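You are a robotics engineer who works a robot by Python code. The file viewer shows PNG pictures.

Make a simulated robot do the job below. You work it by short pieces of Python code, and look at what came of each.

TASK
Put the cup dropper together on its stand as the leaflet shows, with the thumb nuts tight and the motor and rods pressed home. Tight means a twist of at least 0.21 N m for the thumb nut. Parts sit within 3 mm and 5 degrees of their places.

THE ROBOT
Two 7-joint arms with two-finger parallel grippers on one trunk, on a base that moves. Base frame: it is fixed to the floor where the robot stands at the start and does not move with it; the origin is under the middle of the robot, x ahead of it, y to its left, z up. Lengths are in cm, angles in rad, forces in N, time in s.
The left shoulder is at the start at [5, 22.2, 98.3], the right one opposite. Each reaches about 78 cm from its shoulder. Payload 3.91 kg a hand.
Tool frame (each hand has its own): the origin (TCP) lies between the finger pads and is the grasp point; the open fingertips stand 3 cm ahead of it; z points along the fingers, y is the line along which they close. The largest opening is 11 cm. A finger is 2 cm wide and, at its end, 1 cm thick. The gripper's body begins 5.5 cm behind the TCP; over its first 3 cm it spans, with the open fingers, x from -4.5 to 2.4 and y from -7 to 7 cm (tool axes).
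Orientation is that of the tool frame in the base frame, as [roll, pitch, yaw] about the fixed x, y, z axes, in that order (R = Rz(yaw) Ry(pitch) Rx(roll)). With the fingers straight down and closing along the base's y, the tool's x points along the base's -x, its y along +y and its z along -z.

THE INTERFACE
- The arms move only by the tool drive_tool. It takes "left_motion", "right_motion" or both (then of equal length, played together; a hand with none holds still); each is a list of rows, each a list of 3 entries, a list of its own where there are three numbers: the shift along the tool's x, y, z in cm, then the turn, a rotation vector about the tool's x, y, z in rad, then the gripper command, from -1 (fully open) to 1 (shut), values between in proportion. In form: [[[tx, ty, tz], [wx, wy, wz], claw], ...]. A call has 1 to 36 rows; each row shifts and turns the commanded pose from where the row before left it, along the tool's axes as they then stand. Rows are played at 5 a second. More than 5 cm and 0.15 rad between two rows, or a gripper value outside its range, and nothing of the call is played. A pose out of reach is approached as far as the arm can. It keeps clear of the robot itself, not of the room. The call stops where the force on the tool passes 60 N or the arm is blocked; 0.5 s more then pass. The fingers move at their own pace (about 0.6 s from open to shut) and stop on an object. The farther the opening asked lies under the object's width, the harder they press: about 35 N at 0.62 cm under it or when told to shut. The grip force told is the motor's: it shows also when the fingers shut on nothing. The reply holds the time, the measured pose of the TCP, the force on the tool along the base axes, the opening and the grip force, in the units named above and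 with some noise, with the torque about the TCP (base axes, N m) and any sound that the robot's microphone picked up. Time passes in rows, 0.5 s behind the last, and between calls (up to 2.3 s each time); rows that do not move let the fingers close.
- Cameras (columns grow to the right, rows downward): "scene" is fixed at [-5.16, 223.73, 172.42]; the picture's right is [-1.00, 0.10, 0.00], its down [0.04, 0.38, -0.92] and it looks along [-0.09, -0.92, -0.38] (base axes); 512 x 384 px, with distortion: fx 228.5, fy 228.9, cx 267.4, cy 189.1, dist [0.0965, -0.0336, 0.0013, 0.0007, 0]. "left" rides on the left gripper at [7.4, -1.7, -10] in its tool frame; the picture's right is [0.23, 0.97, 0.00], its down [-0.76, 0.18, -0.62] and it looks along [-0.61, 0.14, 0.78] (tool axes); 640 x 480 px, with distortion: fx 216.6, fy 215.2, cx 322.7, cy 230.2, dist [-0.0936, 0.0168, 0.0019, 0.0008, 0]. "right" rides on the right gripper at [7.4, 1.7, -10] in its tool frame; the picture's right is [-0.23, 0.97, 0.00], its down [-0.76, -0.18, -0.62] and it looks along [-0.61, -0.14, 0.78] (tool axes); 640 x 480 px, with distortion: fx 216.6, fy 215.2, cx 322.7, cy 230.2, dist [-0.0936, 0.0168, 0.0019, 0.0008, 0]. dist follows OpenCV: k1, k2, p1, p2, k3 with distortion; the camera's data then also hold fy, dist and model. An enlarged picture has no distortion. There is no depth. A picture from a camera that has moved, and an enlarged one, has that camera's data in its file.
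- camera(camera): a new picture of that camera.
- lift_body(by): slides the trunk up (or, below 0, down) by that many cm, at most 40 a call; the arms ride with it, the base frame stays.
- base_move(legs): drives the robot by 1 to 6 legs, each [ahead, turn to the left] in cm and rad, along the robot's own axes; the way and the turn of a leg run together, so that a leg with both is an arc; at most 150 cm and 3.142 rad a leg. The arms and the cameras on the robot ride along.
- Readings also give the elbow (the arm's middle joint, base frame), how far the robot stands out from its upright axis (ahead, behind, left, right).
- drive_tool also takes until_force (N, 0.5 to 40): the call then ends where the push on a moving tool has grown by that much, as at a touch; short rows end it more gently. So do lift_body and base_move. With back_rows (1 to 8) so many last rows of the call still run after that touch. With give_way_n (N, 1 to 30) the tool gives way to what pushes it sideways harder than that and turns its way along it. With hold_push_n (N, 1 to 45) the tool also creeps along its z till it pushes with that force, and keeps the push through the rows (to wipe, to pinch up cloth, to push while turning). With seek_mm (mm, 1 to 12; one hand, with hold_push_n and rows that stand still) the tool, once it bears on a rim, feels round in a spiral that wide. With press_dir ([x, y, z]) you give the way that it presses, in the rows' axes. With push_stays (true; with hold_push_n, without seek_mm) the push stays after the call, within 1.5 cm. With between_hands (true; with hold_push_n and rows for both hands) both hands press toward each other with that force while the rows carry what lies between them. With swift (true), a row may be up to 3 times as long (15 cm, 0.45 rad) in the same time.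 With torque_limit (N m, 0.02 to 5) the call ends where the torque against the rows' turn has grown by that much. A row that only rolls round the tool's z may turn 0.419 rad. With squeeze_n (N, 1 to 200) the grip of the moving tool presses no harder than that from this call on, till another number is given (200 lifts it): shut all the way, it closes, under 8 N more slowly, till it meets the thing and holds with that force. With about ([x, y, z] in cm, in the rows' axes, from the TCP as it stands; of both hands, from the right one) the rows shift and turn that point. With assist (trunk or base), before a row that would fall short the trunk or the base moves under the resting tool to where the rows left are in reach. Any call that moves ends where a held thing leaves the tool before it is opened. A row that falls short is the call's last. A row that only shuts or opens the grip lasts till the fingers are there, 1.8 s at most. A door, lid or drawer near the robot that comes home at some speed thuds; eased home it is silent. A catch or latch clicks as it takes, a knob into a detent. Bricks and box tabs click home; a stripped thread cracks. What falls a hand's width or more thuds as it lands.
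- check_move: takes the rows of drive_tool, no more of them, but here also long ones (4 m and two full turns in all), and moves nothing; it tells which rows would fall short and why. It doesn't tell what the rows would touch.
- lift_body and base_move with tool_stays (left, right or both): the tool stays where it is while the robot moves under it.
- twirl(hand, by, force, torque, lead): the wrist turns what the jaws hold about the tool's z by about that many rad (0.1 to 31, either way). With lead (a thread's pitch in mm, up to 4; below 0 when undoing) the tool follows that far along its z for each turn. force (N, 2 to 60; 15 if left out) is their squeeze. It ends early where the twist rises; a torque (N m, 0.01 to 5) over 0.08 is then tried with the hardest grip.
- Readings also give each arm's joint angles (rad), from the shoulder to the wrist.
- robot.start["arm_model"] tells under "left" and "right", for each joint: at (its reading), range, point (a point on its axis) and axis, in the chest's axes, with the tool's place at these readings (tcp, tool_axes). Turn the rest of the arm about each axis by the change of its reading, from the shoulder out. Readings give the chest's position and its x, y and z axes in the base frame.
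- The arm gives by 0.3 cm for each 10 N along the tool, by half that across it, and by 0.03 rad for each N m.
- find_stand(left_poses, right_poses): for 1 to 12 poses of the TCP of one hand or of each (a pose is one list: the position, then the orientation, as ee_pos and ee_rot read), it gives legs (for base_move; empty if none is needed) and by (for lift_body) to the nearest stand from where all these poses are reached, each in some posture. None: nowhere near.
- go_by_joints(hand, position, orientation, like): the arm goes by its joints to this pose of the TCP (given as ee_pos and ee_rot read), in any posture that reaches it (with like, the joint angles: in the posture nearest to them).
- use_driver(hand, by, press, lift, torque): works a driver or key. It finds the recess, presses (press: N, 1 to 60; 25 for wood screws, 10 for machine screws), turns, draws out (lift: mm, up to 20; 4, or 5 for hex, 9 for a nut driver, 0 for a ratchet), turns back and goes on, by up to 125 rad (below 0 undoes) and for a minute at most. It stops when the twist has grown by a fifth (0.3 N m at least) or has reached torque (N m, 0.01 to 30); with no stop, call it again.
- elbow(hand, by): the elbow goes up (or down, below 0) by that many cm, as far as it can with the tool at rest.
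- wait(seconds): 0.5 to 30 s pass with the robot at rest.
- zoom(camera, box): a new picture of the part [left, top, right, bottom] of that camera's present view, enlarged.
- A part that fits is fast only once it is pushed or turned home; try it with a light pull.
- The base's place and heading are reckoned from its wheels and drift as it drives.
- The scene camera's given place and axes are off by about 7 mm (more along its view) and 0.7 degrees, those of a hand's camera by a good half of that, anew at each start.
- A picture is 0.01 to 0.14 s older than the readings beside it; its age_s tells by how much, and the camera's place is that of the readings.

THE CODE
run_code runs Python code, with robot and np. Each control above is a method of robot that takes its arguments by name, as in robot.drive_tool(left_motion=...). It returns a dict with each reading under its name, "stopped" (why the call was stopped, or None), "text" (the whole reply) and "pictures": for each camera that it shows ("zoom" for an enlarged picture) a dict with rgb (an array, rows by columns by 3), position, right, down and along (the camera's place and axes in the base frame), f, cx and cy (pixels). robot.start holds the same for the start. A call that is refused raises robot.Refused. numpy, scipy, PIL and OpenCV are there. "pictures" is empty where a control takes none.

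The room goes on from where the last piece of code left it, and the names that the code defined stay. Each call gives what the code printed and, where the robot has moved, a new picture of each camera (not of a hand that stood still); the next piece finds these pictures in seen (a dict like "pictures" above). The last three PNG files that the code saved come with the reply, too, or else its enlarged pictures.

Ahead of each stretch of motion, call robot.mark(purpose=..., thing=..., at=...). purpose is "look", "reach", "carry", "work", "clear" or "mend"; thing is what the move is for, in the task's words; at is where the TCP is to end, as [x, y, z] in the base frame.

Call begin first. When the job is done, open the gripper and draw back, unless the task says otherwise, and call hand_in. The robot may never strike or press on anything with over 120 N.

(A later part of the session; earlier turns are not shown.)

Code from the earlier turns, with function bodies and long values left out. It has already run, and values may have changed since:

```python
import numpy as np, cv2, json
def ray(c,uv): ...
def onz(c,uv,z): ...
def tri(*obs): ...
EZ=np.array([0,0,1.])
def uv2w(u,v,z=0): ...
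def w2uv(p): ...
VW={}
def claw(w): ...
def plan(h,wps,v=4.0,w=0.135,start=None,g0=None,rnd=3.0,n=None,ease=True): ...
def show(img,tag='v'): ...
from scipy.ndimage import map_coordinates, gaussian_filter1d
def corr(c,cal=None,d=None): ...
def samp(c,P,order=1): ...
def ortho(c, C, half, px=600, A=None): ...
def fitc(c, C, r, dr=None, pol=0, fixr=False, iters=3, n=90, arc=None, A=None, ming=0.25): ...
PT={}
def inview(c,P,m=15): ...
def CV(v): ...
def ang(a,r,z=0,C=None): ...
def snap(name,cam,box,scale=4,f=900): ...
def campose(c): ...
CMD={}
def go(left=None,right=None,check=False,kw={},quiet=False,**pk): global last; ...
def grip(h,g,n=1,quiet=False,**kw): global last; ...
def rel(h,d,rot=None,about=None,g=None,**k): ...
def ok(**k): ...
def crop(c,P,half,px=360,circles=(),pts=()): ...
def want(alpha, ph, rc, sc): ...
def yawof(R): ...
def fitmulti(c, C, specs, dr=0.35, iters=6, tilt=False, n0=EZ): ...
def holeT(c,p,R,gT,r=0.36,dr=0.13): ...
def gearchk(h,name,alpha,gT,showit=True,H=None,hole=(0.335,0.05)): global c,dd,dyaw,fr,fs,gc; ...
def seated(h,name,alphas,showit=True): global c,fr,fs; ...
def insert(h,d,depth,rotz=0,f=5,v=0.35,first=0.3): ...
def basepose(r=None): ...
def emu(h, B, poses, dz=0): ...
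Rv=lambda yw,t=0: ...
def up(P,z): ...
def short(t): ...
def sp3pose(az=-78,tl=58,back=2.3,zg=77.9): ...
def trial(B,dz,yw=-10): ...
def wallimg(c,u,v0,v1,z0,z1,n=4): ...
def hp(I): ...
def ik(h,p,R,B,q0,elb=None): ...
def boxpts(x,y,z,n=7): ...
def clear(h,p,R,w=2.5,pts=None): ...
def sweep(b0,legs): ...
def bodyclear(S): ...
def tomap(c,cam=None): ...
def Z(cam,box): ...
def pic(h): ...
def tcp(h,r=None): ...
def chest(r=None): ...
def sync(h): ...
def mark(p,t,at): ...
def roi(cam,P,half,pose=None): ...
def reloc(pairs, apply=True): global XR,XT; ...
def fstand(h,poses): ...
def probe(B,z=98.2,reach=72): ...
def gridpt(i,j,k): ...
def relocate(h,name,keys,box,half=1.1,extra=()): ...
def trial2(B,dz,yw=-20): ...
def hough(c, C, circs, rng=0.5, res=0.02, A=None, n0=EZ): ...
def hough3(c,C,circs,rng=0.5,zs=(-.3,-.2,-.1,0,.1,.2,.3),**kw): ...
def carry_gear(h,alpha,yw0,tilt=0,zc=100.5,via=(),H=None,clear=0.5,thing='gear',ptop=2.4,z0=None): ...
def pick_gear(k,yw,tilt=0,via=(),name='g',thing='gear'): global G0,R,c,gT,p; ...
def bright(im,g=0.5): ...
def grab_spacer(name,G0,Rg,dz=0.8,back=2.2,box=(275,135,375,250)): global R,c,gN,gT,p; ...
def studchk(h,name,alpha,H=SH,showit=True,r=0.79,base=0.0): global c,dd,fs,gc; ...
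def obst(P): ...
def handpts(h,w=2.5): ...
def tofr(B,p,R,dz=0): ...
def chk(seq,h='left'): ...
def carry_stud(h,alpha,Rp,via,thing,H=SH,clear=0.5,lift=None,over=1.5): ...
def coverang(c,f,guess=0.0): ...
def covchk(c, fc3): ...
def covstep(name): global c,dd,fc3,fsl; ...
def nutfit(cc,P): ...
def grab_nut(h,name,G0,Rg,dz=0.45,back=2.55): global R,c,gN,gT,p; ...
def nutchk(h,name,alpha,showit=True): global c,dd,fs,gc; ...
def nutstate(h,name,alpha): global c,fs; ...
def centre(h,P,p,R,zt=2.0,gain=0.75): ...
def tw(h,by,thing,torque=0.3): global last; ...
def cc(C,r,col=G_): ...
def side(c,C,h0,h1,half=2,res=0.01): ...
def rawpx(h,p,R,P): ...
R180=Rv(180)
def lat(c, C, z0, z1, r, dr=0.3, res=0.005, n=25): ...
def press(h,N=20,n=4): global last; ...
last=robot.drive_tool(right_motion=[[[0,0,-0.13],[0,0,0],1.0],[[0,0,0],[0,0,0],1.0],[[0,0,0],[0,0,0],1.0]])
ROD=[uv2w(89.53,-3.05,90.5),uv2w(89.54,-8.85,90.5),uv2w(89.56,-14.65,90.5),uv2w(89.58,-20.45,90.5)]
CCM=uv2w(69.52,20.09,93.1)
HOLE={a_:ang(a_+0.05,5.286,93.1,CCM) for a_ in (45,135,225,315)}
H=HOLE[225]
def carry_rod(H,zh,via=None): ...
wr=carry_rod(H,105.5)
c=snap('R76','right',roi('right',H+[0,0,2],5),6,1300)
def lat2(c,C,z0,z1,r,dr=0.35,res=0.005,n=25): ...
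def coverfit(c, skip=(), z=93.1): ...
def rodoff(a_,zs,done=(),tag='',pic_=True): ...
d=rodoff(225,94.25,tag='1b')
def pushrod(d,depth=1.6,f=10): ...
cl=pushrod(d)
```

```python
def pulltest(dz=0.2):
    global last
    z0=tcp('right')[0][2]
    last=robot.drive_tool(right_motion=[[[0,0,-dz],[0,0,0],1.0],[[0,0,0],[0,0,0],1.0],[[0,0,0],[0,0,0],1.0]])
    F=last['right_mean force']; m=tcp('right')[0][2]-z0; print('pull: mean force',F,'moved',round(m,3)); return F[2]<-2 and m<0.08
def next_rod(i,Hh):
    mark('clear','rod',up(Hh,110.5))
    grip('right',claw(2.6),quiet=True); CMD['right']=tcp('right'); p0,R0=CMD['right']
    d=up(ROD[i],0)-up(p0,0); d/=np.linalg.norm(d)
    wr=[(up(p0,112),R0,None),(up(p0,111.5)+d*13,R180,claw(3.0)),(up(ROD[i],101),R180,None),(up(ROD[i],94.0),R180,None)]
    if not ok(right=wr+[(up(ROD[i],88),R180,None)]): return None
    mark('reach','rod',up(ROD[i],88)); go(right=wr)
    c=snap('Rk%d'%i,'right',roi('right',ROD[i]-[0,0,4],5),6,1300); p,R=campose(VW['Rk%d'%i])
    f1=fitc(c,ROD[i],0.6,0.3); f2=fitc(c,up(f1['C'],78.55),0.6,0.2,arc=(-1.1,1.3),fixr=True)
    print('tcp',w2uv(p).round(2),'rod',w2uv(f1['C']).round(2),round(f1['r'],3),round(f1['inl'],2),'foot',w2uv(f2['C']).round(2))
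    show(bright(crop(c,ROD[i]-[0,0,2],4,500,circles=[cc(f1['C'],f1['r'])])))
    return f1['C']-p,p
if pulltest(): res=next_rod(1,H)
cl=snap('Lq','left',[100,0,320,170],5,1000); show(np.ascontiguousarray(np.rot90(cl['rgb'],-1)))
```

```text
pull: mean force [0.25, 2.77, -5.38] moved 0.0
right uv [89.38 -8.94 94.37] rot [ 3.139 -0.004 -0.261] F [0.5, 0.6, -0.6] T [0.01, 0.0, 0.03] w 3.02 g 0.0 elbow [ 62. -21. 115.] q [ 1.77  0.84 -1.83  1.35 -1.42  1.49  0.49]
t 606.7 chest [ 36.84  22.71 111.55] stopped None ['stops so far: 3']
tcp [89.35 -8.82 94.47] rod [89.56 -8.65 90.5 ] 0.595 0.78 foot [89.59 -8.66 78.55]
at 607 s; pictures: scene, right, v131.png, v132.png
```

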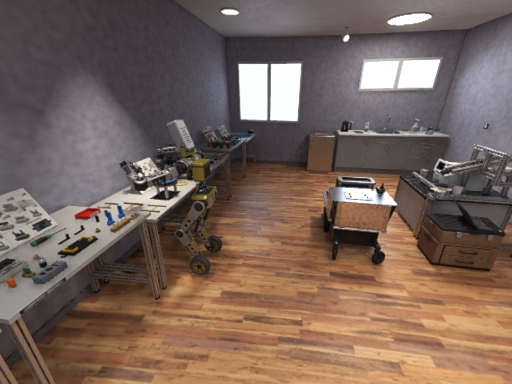

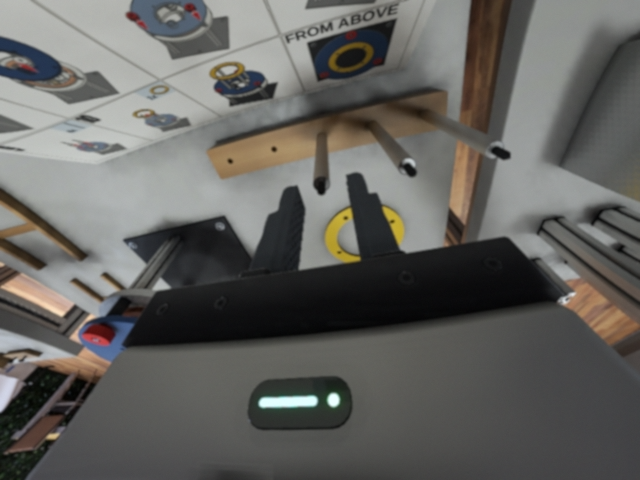

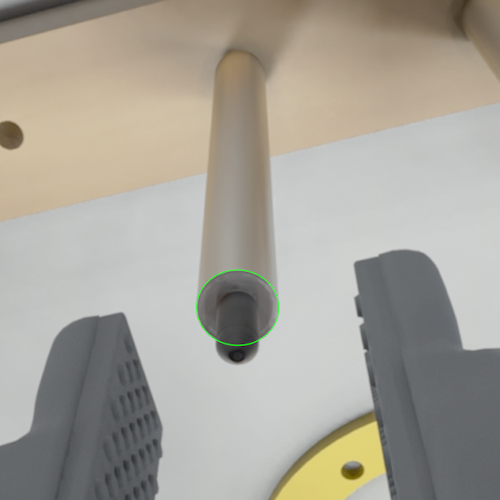

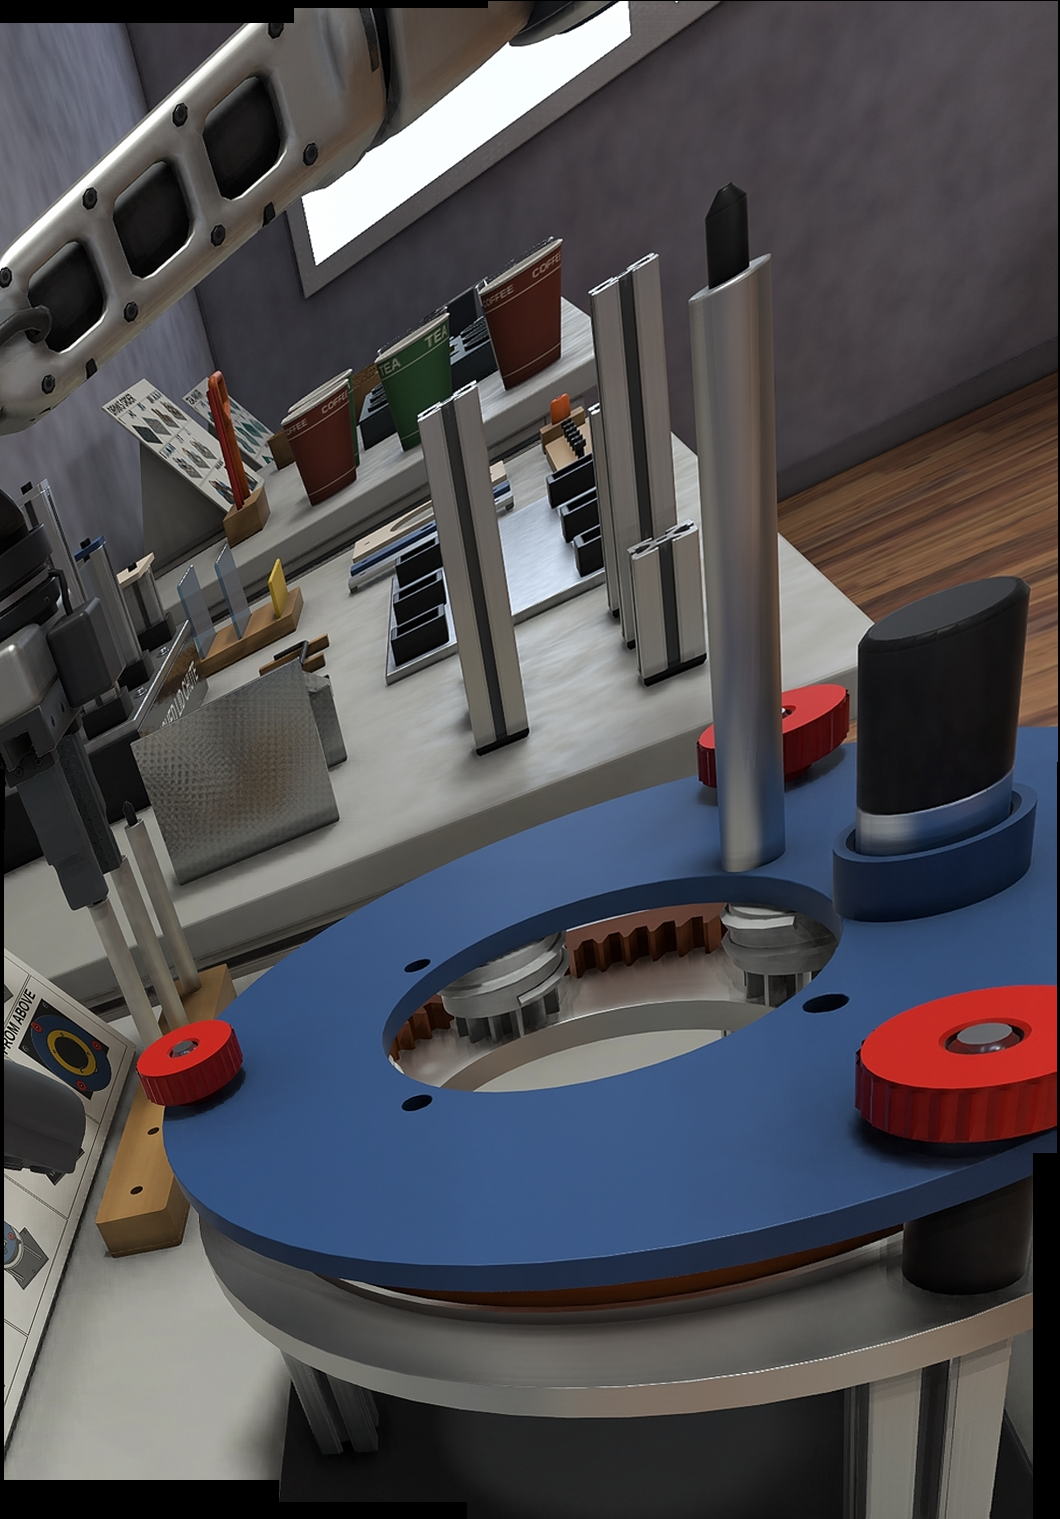

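```python
def take_rod(i,res):
    d,p=res; zz=(p[2]+tcp('right')[0][2])/2
    rel('right',np.r_[d[:2]*0.75,88.1-zz],v=2.2,quiet=True); grip('right',1)
    c=snap('Rg%d'%i,'right',roi('right',ROD[i]-[0,0,8],4),6,1300); p,R=campose(VW['Rg%d'%i])
    f2=fitc(c,up(p,78.55),0.6,0.3,arc=(-1.1,1.3),fixr=True); g=(f2['C']-p)@R; print('foot in tool',g.round(3),round(f2['inl'],2))
    return abs(last['right_gripper_width']-1.09)<0.1 and np.hypot(*g[:2])<0.35, g
good,g=take_rod(1,res)
H=HOLE[135]
if good:
    mark('carry','rod',up(H,102.6)); CMD['right']=(tcp('right')[0],CMD['right'][1])
    wr=carry_rod(H,104.0,via=[(uv2w(77,13,106.5),R180,None),(uv2w(69.5,21.5,105.6),R180,None)])
    wr[-2]=(up(H,105.2),R180,None)
    sq=plan('right',wr,start=CMD['right'],v=3.5)
    print('min dist to rod 1',min(np.linalg.norm((q-HOLE[225])[:2]) for q,_,_ in sq),'min tip over cover',min(q[2]-10.4 for q,_,_ in sq[:-2] if np.linalg.norm((q-CCM)[:2])<13))
    if ok(right=wr,v=3.5): go(right=wr,v=3.5)
    d=rodoff(135,94.5,done=(225,),tag='2')
```

```text
right uv [89.84 -8.95 88.08] rot [ 3.141 -0.005 -0.261] F [0.3, 0.9, 1.3] T [0.08, -0.07, 0.0] w 1.1 g 34.7 elbow [ 63. -20. 113.] q [ 1.68  0.82 -1.9   1.32 -1.44  1.35  0.48]
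t 608.9 chest [ 36.9   22.85 111.46] stopped None ['stops so far: 3']
foot in tool [-0.23  -0.042  9.713] 0.79
min dist to rod 1 6.136197915385556 min tip over cover 94.98985409526814
right uv [ 65.58  24.02 103.76] rot [ 3.139 -0.004 -0.261] F [-0.1, -1.2, -0.4] T [0.03, 0.02, 0.0] w 1.1 g 35.1 elbow [ 67.  -5. 126.] q [ 2.08  0.24 -1.62  2.   -1.09  1.44  1.72]
t 613.0 chest [ 36.83  22.78 111.4 ] stopped None ['stops so far: 3']
R cover [69.6  20.12 93.1 ] 0.47 [[0.014, 0.042], [0.006, 0.039]] s [0.2  0.98] x -0.190 r 0.610 | upper 0.078 r 0.577
  L hole [-0.039  0.011  0.   ] 0.98
L cover [69.58 20.   93.1 ] 0.62 [[-0.017, 0.003], [-0.011, -0.027]] s [-0.99  0.17] x 0.320 r 0.595 | upper 0.198 r 0.613
rod off [-0.346 -0.123  0.   ]
at 613 s; pictures: scene, right, v133.png
```

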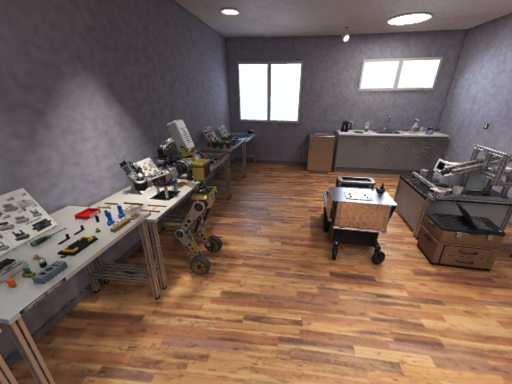

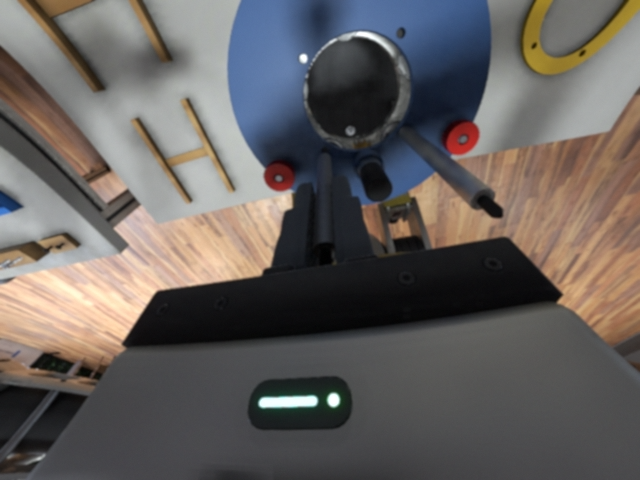

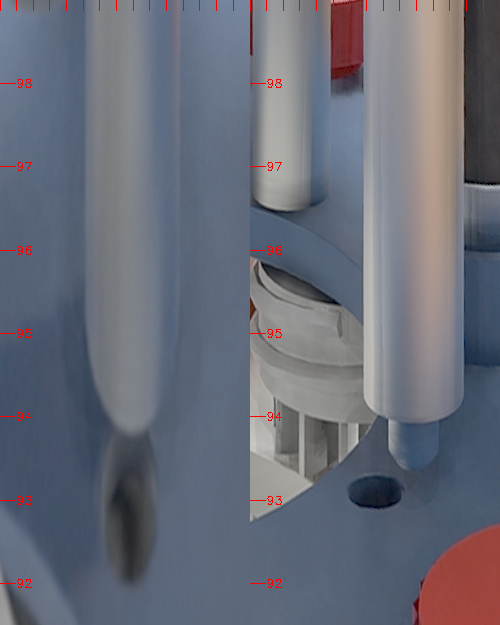

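```python
lat2.__defaults__=(0.6,0.005,25)
rel('right',uv2w(0.39,-0.11,0),v=0.3,ease=False)
d=rodoff(135,94.3,done=(225,),tag='2b')
```

```text
right uv [ 66.01  23.84 103.82] rot [ 3.139 -0.004 -0.261] F [-0.4, 0.2, -0.4] T [0.01, 0.0, 0.0] w 1.1 g 35.3 elbow [ 67.  -5. 126.] q [ 2.08  0.24 -1.63  1.99 -1.09  1.44  1.7 ]
t 613.7 chest [ 36.84  22.77 111.4 ] stopped None ['stops so far: 3']
R cover [69.41 20.2  93.1 ] 0.4 [[-0.002, 0.034], [0.014, 0.031]] s [0.21 0.98] x 0.015 r 0.610 | upper 0.163 r 0.623
  L hole [-0.032  0.011  0.   ] 1.0
L cover [69.58 20.02 93.1 ] 0.59 [[-0.015, 0.0], [-0.008, -0.024]] s [-0.99  0.17] x -0.077 r 0.597 | upper -0.072 r 0.597
rod off [ 0.078 -0.001  0.   ]
at 614 s; pictures: scene, right, v134.png
```

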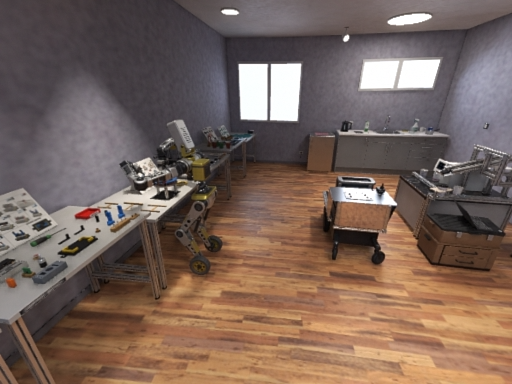

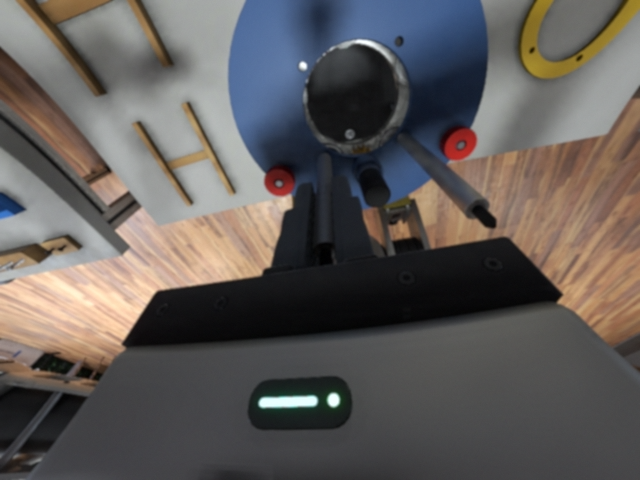

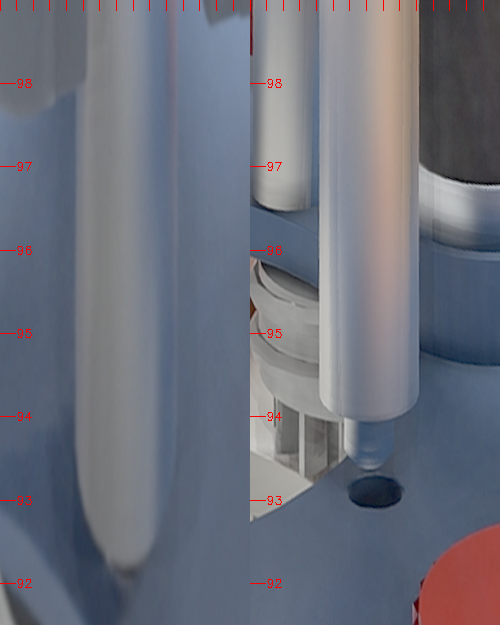

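```python
mark('work','rod',up(H,102.6))
cl=pushrod(uv2w(0.07,-0.02,0),1.7)
show(side(cl,H,91.5,99,1.5,0.012))
if 'snap' in last['text'] and pulltest(): res=next_rod(2,H)
```

```text
right uv [ 65.96  23.71 102.55] rot [ 3.141 -0.005 -0.261] F [0.5, -0.6, 0.2] T [0.02, -0.05, 0.0] w 1.1 g 34.6 elbow [ 68.  -5. 125.] q [ 2.06  0.24 -1.65  2.   -1.12  1.42  1.71]
t 615.7 chest [ 36.84  22.78 111.39] stopped stopped in row 6 (right hand): the force on the tool changed by as much as was asked; the commanded pose now lies on the row's line, as far along as the tool got ['heard: snap', 'stops so far: 3', "stopped in row 6 (right hand): the force on the tool changed by as much as was asked; the commanded pose now lies on the row's line, as far along as the tool got"]
went 1.27
pull: mean force [0.43, 0.25, -5.55] moved 0.0
right uv [ 89.57 -14.58  94.41] rot [ 3.137  0.001 -0.256] F [0.7, -0.4, 0.1] T [-0.02, 0.02, 0.02] w 2.99 g 0.1 elbow [ 61. -22. 114.] q [ 1.71  0.92 -1.73  1.26 -1.48  1.55  0.33]
t 621.3 chest [ 36.79  22.73 111.45] stopped None ['stops so far: 3']
tcp [ 89.52 -14.56  94.51] rod [ 89.67 -14.55  90.5 ] 0.594 0.79 foot [ 89.7  -14.52  78.55]
at 621 s; pictures: scene, right, v135.png, v136.png
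```

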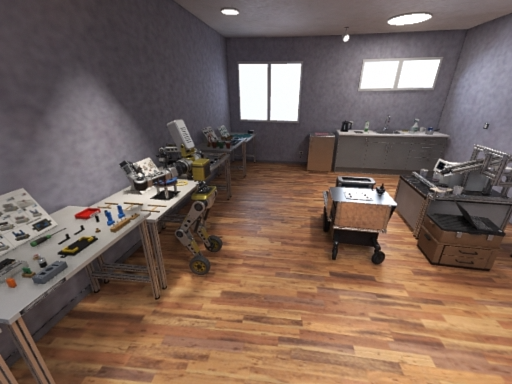

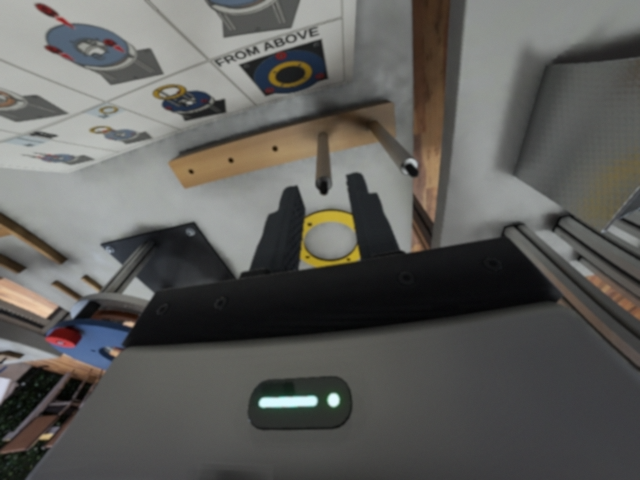

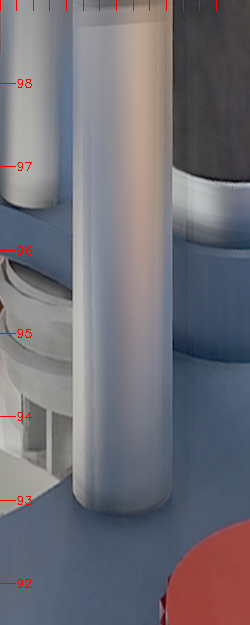

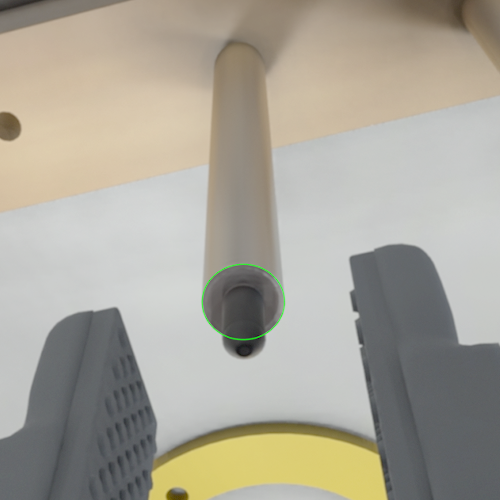

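```python
good,g=take_rod(2,(res[0]*0.4,res[1]))
H=HOLE[315]
if good:
    mark('carry','rod',up(H,102.6)); CMD['right']=(tcp('right')[0],CMD['right'][1])
    Ht=H-R180@np.r_[g[:2],0]
    wr=carry_rod(Ht,104.1,via=[(uv2w(79,5,106.3),R180,None)])
    wr[-2]=(up(Ht,105.4),R180,None)
    sq=plan('right',wr,start=CMD['right'],v=3.5)
    print('min dist to rod 1',min(np.linalg.norm((q-HOLE[225])[:2]) for q,_,_ in sq),'min tip over cover',min(q[2]-10.4 for q,_,_ in sq[:-2] if np.linalg.norm((q-CCM)[:2])<13),'rack rod',min(np.linalg.norm((q-ROD[3])[:2]) for q,_,_ in sq))
    if ok(right=wr,v=3.5): go(right=wr,v=3.5)
    d=rodoff(315,94.5,done=(225,135),tag='3')
```

```text
right uv [ 89.76 -14.5   88.17] rot [ 3.137  0.001 -0.256] F [-1.0, -0.9, 0.0] T [-0.04, 0.02, -0.01] w 1.1 g 35.5 elbow [ 61. -22. 112.] q [ 1.59  0.9  -1.77  1.24 -1.5   1.4   0.33]
t 623.3 chest [ 36.84  22.71 111.86] stopped None ['stops so far: 3']
foot in tool [0.003 0.023 9.518] 0.64
min dist to rod 1 7.472332566479084 min tip over cover 95.06975669142687 rack rod 5.9501653698920665
right uv [ 73.08  16.39 103.85] rot [-3.14  -0.002 -0.254] F [-0.6, -0.5, 0.0] T [0.01, -0.02, -0.02] w 1.1 g 35.2 elbow [ 67. -12. 121.] q [ 1.93  0.5  -1.59  1.94 -1.22  1.6   1.44]
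t 627.0 chest [ 36.83  22.72 111.84] stopped None ['stops so far: 3']
R cover [69.51 20.12 93.1 ] 0.5 [[-0.01, -0.009]] s [0.24 0.97] x -0.135 r 0.580 | upper -0.137 r 0.587
  L hole [-0.004 -0.031  0.   ] 1.0
L cover [69.57 20.   93.1 ] 0.58 [[-0.005, 0.0]] s [-1.   -0.09] x 0.195 r 0.600 | upper 0.208 r 0.593
rod off [-0.187 -0.093  0.   ]
at 627 s; pictures: scene, right, v137.png
```

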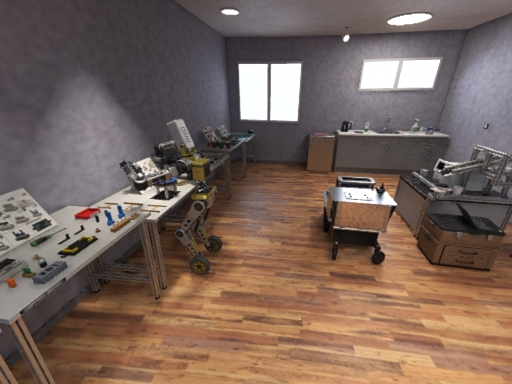

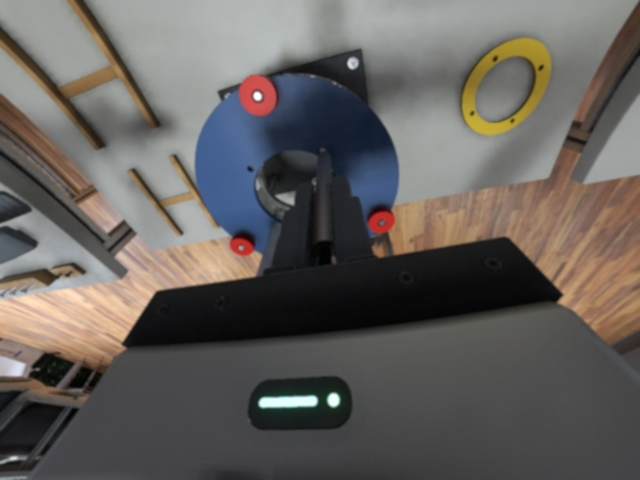

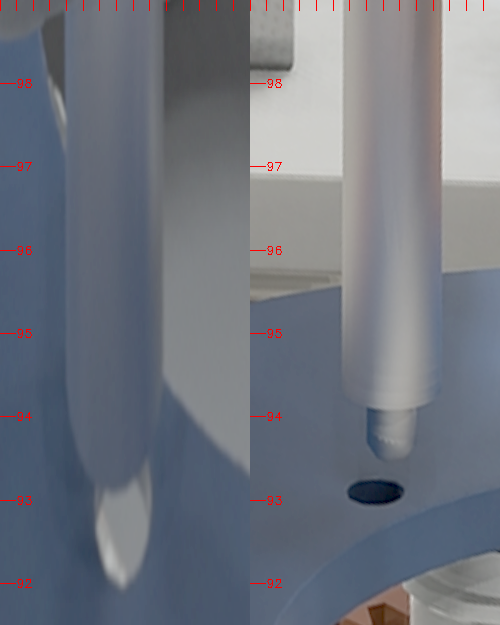

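```python
mark('work','rod',up(H,102.6))
cl=pushrod(d*0.95,1.8)
show(side(cl,H,91.5,99,1.5,0.012))
held='snap' in last['text'] and pulltest()
print(held)
# tall profiles on the neighbouring table, for the elbow's clearance
cP=snap('R80','right',[520,0,640,200],3,500); show(cP['rgb'])
print(w2uv(corr(VW['R70'])['position']), w2uv(corr(VW['Lq'])['position']))
```

```text
right uv [ 73.4   16.45 102.63] rot [ 3.139 -0.004 -0.255] F [1.0, -2.3, 0.8] T [-0.13, 0.02, -0.02] w 1.1 g 35.0 elbow [ 67. -12. 121.] q [ 1.91  0.49 -1.6   1.94 -1.25  1.58  1.44]
t 629.1 chest [ 36.83  22.69 111.84] stopped stopped in row 7 (right hand): the force on the tool changed by as much as was asked; the commanded pose now lies on the row's line, as far along as the tool got ['heard: snap', 'stops so far: 3', "stopped in row 7 (right hand): the force on the tool changed by as much as was asked; the commanded pose now lies on the row's line, as far along as the tool got"]
went 1.22
pull: mean force [-0.18, -2.38, -2.68] moved 0.0
True
[ 89.746   7.439 126.784] [ 70.257  49.525 109.388]
at 630 s; pictures: scene, right, v138.png, v139.png
```

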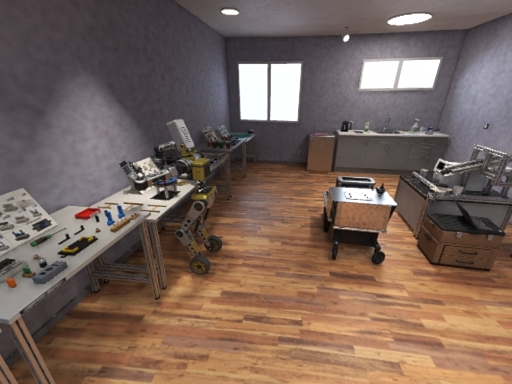

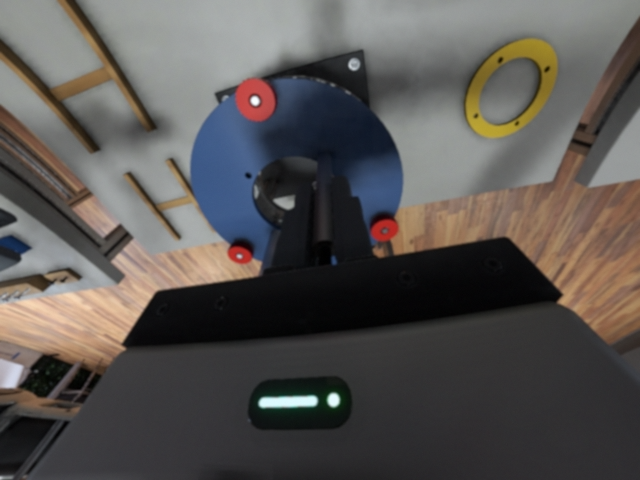

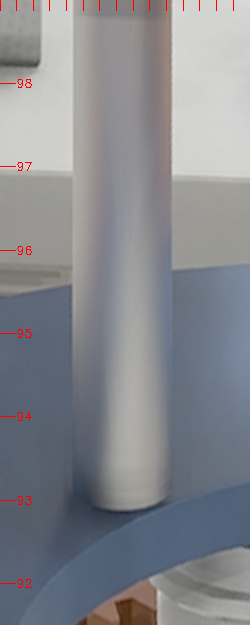

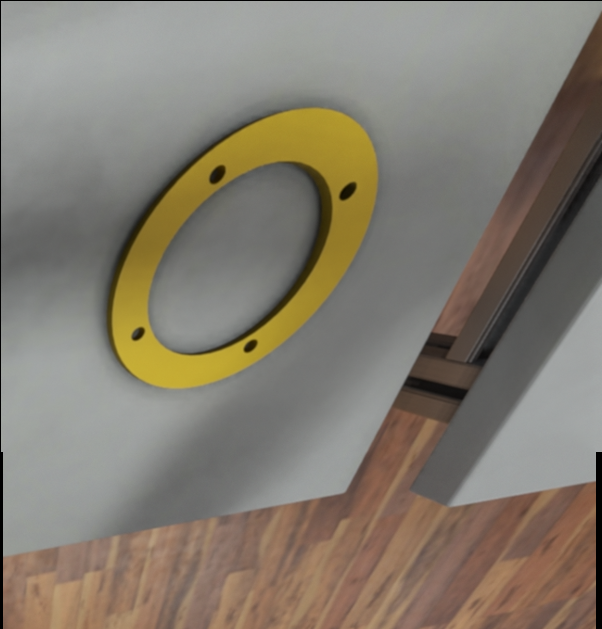

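```python
cq=corr(VW['Lq']); c70=corr(VW['R70']); Hq=cq['rgb'].shape[0]
o=lambda c_,r_:(r_,Hq-1-c_)
T=tri((cq,o(663,535)),(c70,(1725,1020))); print(T if not isinstance(T,tuple) else (w2uv(T[0]).round(1),T[1]))
T=tri((cq,o(502,735)),(c70,(1715,805))); print(T if not isinstance(T,tuple) else (w2uv(T[0]).round(1),T[1]))
B=T[0] if isinstance(T,tuple) else T
def height(c,uv,P):
    d=ray(c,uv); d=d[-1] if isinstance(d,tuple) else d; t=np.linalg.norm((P-c['position'])[:2])/np.linalg.norm(d[:2]); return w2uv(c['position']+t*d).round(1)
print('tall1 top',height(cq,o(447,397),B))
B2=onz(c70,(1775,955),B[2]); print('tall2 base',w2uv(B2).round(1),'top',height(cq,o(625,272),B2))
```

```text
(array([ 61.8, -40. ,  87.4]), array([0.265, 0.265]))
(array([ 70.7, -39.9,  80.3]), array([0.033, 0.033]))
tall1 top [ 70.6 -39.9 100.1]
tall2 base [ 61.6 -48.6  80.3] top [ 61.6 -48.6  99.9]
at 630 s; pictures: none, as the robot has not moved
```

```python
res=next_rod(3,H)
```

```text
right uv [ 89.33 -20.51  94.18] rot [ 3.141  0.007 -0.264] F [0.5, -0.8, 0.5] T [-0.03, 0.03, -0.03] w 2.99 g 0.1 elbow [ 60. -23. 114.] q [ 1.7   0.96 -1.74  1.11 -1.47  1.55  0.15]
t 634.9 chest [ 36.94  22.74 111.89] stopped None ['stops so far: 3']
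tcp [ 89.24 -20.55  94.13] rod [ 89.6  -20.39  90.5 ] 0.591 0.72 foot [ 89.61 -20.37  78.55]
at 635 s; pictures: scene, right, v140.png
```

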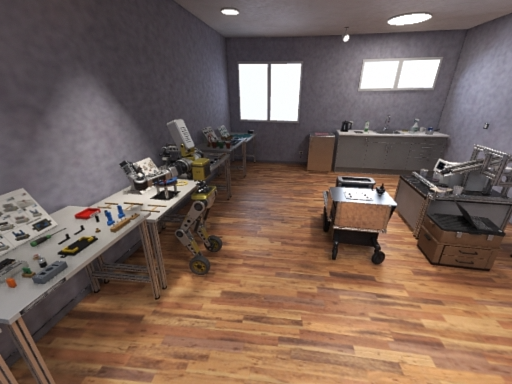

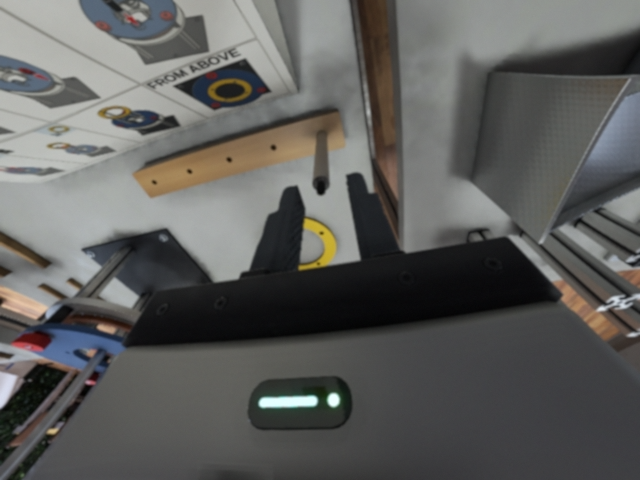

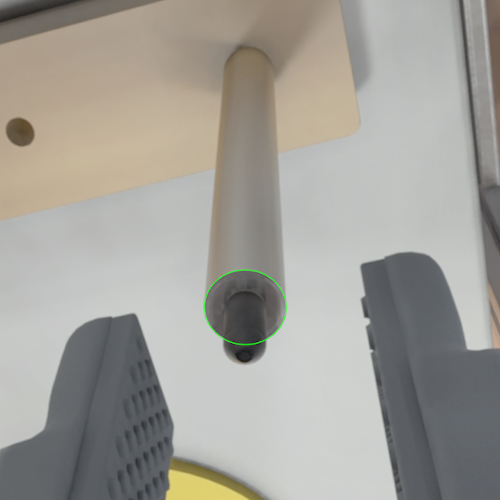

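```python
good,g=take_rod(3,(res[0]*0.7,res[1]))
H=HOLE[45]
if good:
    mark('carry','rod',up(H,102.6)); CMD['right']=(tcp('right')[0],CMD['right'][1])
    Ht=H-R180@np.r_[g[:2],0]+uv2w(0.12,0,0)
    wr=carry_rod(Ht,104.1,via=[(uv2w(82,10,106.8),R180,None),(uv2w(78.5,21.5,106.8),R180,None)])
    wr[-2]=(up(Ht,105.8),R180,None)
    sq=plan('right',wr,start=CMD['right'],v=3.5)
    print('min dist to rod 3',min(np.linalg.norm((q-HOLE[315])[:2]) for q,_,_ in sq),'min tip over cover',min(q[2]-10.4 for q,_,_ in sq[:-2] if np.linalg.norm((q-CCM)[:2])<13))
    if ok(right=wr,v=3.5): go(right=wr,v=3.5)
    d=rodoff(45,94.5,done=(225,135,315),tag='4')
```

```text
right uv [ 89.55 -20.3   88.02] rot [ 3.139  0.007 -0.264] F [-0.7, -2.0, 1.3] T [-0.09, -0.02, 0.01] w 1.1 g 34.8 elbow [ 60. -22. 112.] q [ 1.57  0.94 -1.75  1.09 -1.48  1.42  0.15]
t 637.1 chest [ 36.94  22.74 111.89] stopped None ['stops so far: 3']
foot in tool [ 0.154 -0.021  9.686] 0.76
min dist to rod 3 6.550989693369326 min tip over cover 95.57388357675563
right uv [ 73.3   23.79 104.34] rot [-3.138  0.005 -0.262] F [1.7, 0.8, -1.1] T [-0.03, 0.01, 0.03] w 1.1 g 35.2 elbow [ 69.  -5. 122.] q [ 1.92  0.25 -1.57  1.75 -1.21  1.6   1.51]
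t 641.5 chest [ 36.92  22.82 111.72] stopped None ['stops so far: 3']
R cover [69.55 20.15 93.1 ] 0.53 [] s [0.25 0.97] x -0.175 r 0.600 | upper -0.172 r 0.607
  L hole [-0.001 -0.003  0.   ] 1.0
L cover [69.61 20.06 93.1 ] 0.57 [] s [-0.99 -0.11] x -0.125 r 0.590 | upper -0.120 r 0.590
rod off [ 0.151 -0.22   0.   ]
at 641 s; pictures: scene, right, v141.png
```

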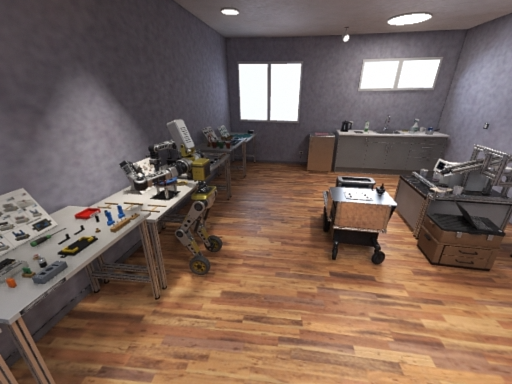

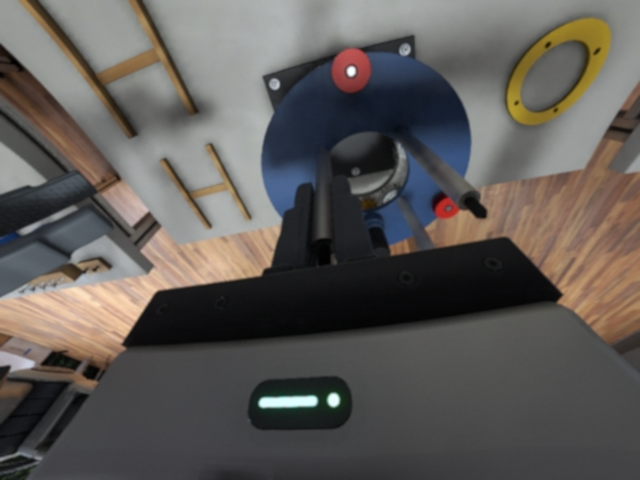

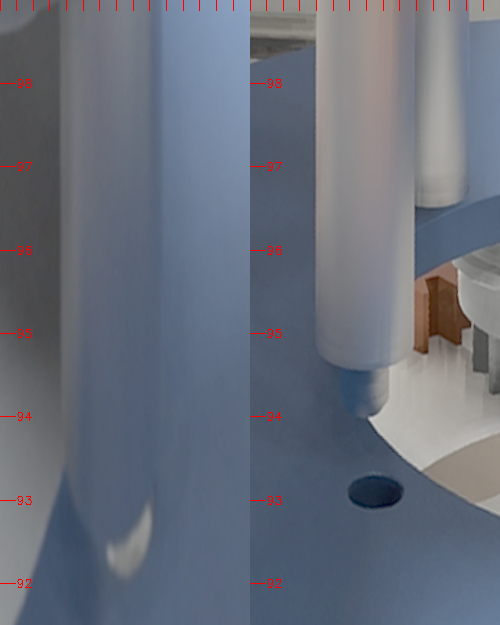

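```python
rel('right',-0.8*d+[0,0,-0.5],v=0.35,ease=False)
d=rodoff(45,94.3,done=(225,135,315),tag='4b')
if np.linalg.norm(d)<0.15:
    mark('work','rod',up(H,102.6))
    cl=pushrod(d*0.9,1.75)
    show(side(cl,H,91.5,99,1.5,0.012))
    held='snap' in last['text'] and pulltest(0.24); print(held)
```

```text
right uv [ 73.28  23.88 103.75] rot [-3.138  0.005 -0.262] F [-0.1, -0.2, -1.2] T [-0.01, -0.03, 0.03] w 1.1 g 35.4 elbow [ 69.  -5. 122.] q [ 1.92  0.25 -1.57  1.75 -1.22  1.59  1.52]
t 642.1 chest [ 36.91  22.82 111.72] stopped None ['stops so far: 3']
R cover [69.39 20.04 93.1 ] 0.47 [] s [0.22 0.97] x -0.007 r 0.593 | upper 0.003 r 0.607
  L hole [-0.    -0.005  0.   ] 1.0
L cover [69.61 20.06 93.1 ] 0.56 [] s [-0.99 -0.11] x -0.125 r 0.595 | upper -0.120 r 0.595
rod off [ 0.13  -0.038  0.   ]
right uv [ 73.06  23.88 102.75] rot [-3.139  0.006 -0.263] F [0.2, -0.3, 0.1] T [-0.06, 0.04, 0.01] w 1.1 g 35.0 elbow [ 70.  -5. 121.] q [ 1.9   0.24 -1.59  1.77 -1.24  1.57  1.52]
t 644.0 chest [ 36.91  22.82 111.71] stopped stopped in row 6 (right hand): the force on the tool changed by as much as was asked; the commanded pose now lies on the row's line, as far along as the tool got ['heard: snap', 'stops so far: 3', "stopped in row 6 (right hand): the force on the tool changed by as much as was asked; the commanded pose now lies on the row's line, as far along as the tool got"]
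went 1.0
pull: mean force [0.17, -2.52, -4.95] moved 0.0
True
at 645 s; pictures: scene, right, v142.png, v143.png
```

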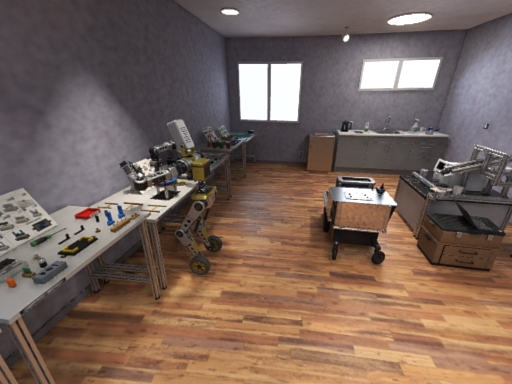

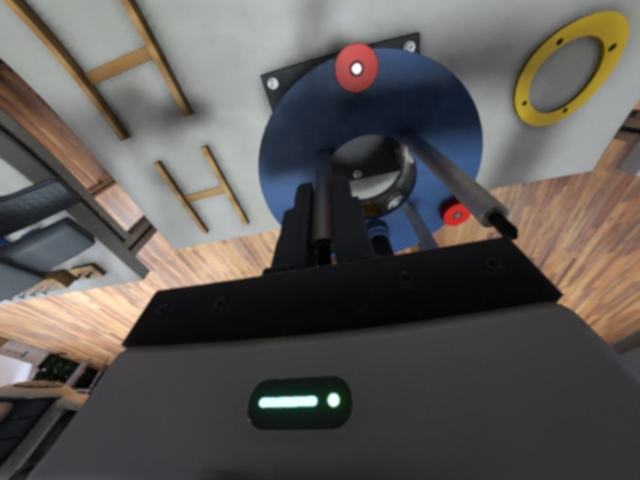

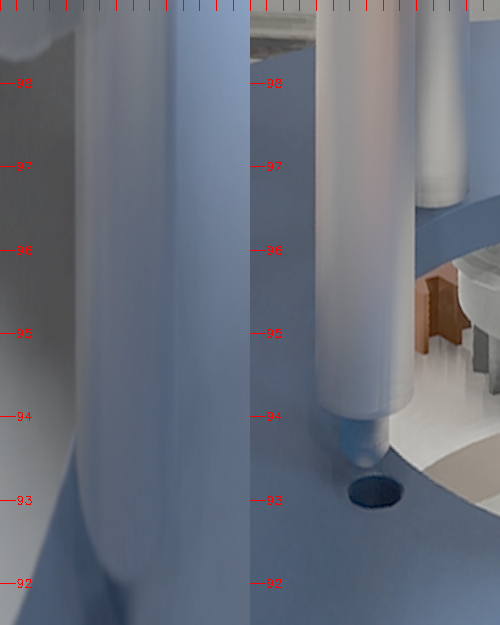

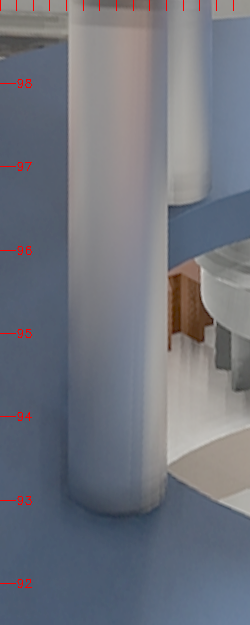

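```python
YC=np.mean([PT[k] for k in ('y1','y2','y3','y4')],0); print(w2uv(YC).round(3))
for k in ('y1','y2','y3','y4'):
    d_=w2uv(PT[k]-YC); print(k,round(np.degrees(np.arctan2(d_[1],d_[0])),2),round(np.hypot(d_[0],d_[1]),3))
cy=snap('Ry0','right',[495,5,640,135],6,1000)
for nm,cam in (('R70',c70),('Ry0',cy),('R2',CV('R2'))):
    for r_ in (6.4,4.4):
        f=fitc(cam,YC,r_,0.6,n=180); print(nm,w2uv(f['C']).round(2),round(f['r'],3),round(f['inl'],2))
fo=fitc(c70,YC,6.4,0.6,n=180)
show(np.hstack([bright(crop(c70,YC,7.5,700)),bright(ortho(cy,YC,7.5,700))]))
for n in ('L1','L8','L14','L28','L41'):
    cv=corr(VW[n]); print(n,inview(cv,YC))
```

```text
[ 71.597 -11.678  76.676]
y1 -153.12 5.286
y2 116.84 5.296
y3 26.85 5.287
y4 -63.17 5.294
R70 [ 71.7  -11.75  76.68] 6.579 1.0
R70 [ 71.7  -11.75  76.68] 4.592 1.0
Ry0 [ 71.72 -11.67  76.68] 6.553 1.0
Ry0 [ 71.72 -11.68  76.68] 4.586 1.0
R2 [ 71.6  -11.69  76.68] 6.563 1.0
R2 [ 71.59 -11.68  76.68] 4.591 1.0
L1 False
L8 True
L14 True
L28 False
L41 True
at 645 s; pictures: v144.png
```

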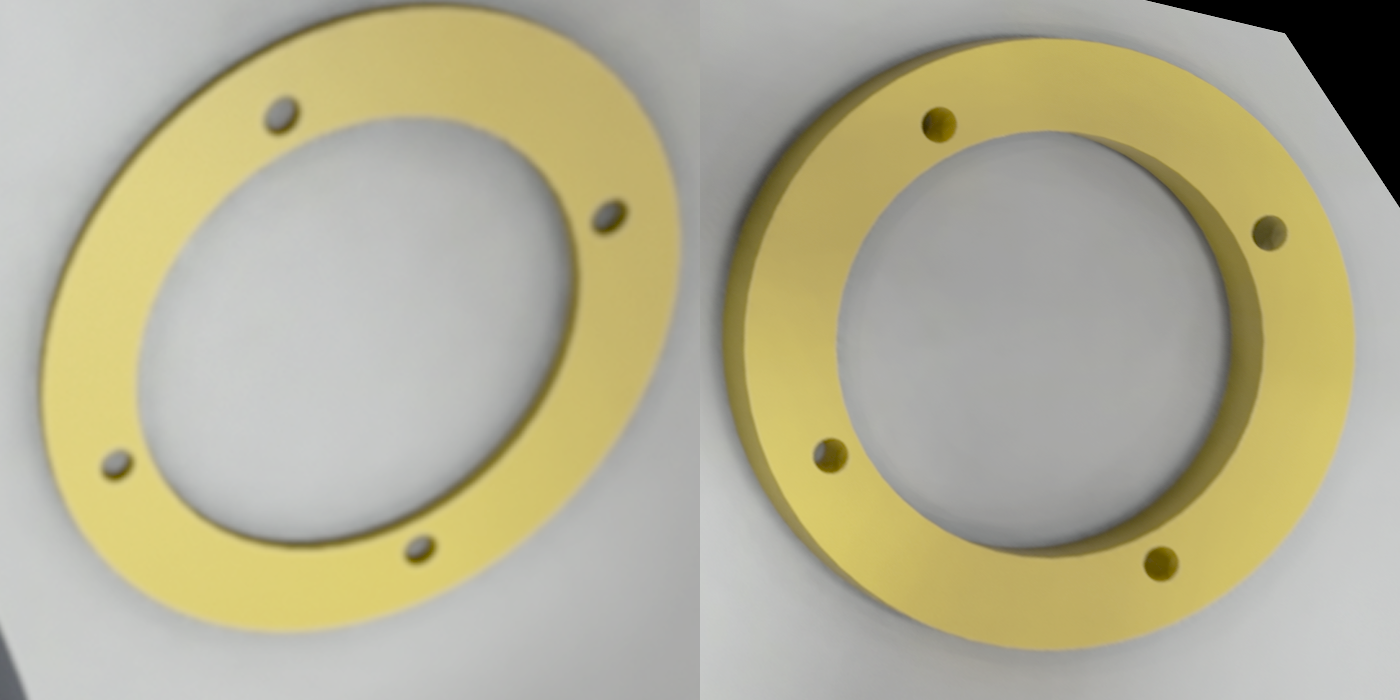

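```python
YC2=uv2w(71.66,-11.70,76.676); RY=Rv(161.85); pY=ang(251.85,5.52,79.05,YC2)
print(w2uv(pY).round(2),clear('right',pY,RY,3.6), 'ring centre in tool',((YC2-pY)@RY).round(2))
mark('clear','rod',up(H,111))
grip('right',claw(2.6),quiet=True); CMD['right']=tcp('right'); p0,R0=CMD['right']
wr=[(up(p0,112.5),R0,None),(uv2w(72,6,111),Rv(175),claw(3.2)),(up(pY,91),RY,claw(3.6)),(up(pY,82),RY,None)]
sq=plan('right',wr,start=CMD['right'])
print([ (round(w2uv(q)[1],1),round(q[2],1)) for q,_,_ in sq])
if ok(right=wr+[(pY,RY,None)]):
    mark('reach','yellow ring',pY); go(right=wr)
    c=snap('Ry1','right',roi('right',YC2,8),4,900); p,R=campose(VW['Ry1'])
    YEL=[(4.59,0,0,120),(6.56,0,0,180)]
    f=fitmulti(c,YC2,YEL,0.5); print('ring',w2uv(f['C']).round(2),f['inl'],'tcp',w2uv(p).round(2),'in tool',((f['C']-p)@R).round(3))
    show(bright(crop(c,YC2,9,800,circles=[cc(f['C'],4.59),cc(f['C'],6.56)])))
```

```text
[ 69.94 -16.95  79.05] {'wall': (43.3, 'cam'), 'table': (0.1, 'finger'), 'board': (18.4, 'cam'), 'prop': (18.3, 'cam')} ring centre in tool [-0.   -5.52  2.37]
[(np.float64(23.9), np.float64(104.9)), (np.float64(23.9), np.float64(108.7)), (np.float64(23.1), np.float64(111.7)), (np.float64(20.1), np.float64(112.2)), (np.float64(16.3), np.float64(111.9)), (np.float64(12.4), np.float64(111.5)), (np.float64(8.6), np.float64(111.2)), (np.float64(5.2), np.float64(110.1)), (np.float64(2.2), np.float64(107.7)), (np.float64(-0.7), np.float64(105.2)), (np.float64(-3.5), np.float64(102.7)), (np.float64(-6.4), np.float64(100.2)), (np.float64(-9.3), np.float64(97.7)), (np.float64(-12.2), np.float64(95.1)), (np.float64(-15.1), np.float64(92.6)), (np.float64(-16.8), np.float64(89.6)), (np.float64(-16.9), np.float64(85.8)), (np.float64(-16.9), np.float64(83.1)), (np.float64(-16.9),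 np.float64(82.0))]
right uv [ 70.38 -16.89  82.04] rot [ 3.141  0.    -0.572] F [-0.6, -0.3, 0.0] T [0.02, 0.02, 0.0] w 3.59 g 0.1 elbow [ 45. -29. 111.] q [ 1.4   1.5  -1.78  2.01 -1.74  1.24  0.85]
t 650.1 chest [ 36.91  22.81 111.76] stopped None ['stops so far: 3']
ring [ 71.62 -11.8   76.68] [102, 154] tcp [ 70.2  -16.96  82.17] in tool [-0.25  -5.353  5.485]
at 650 s; pictures: scene, right, v145.png
```

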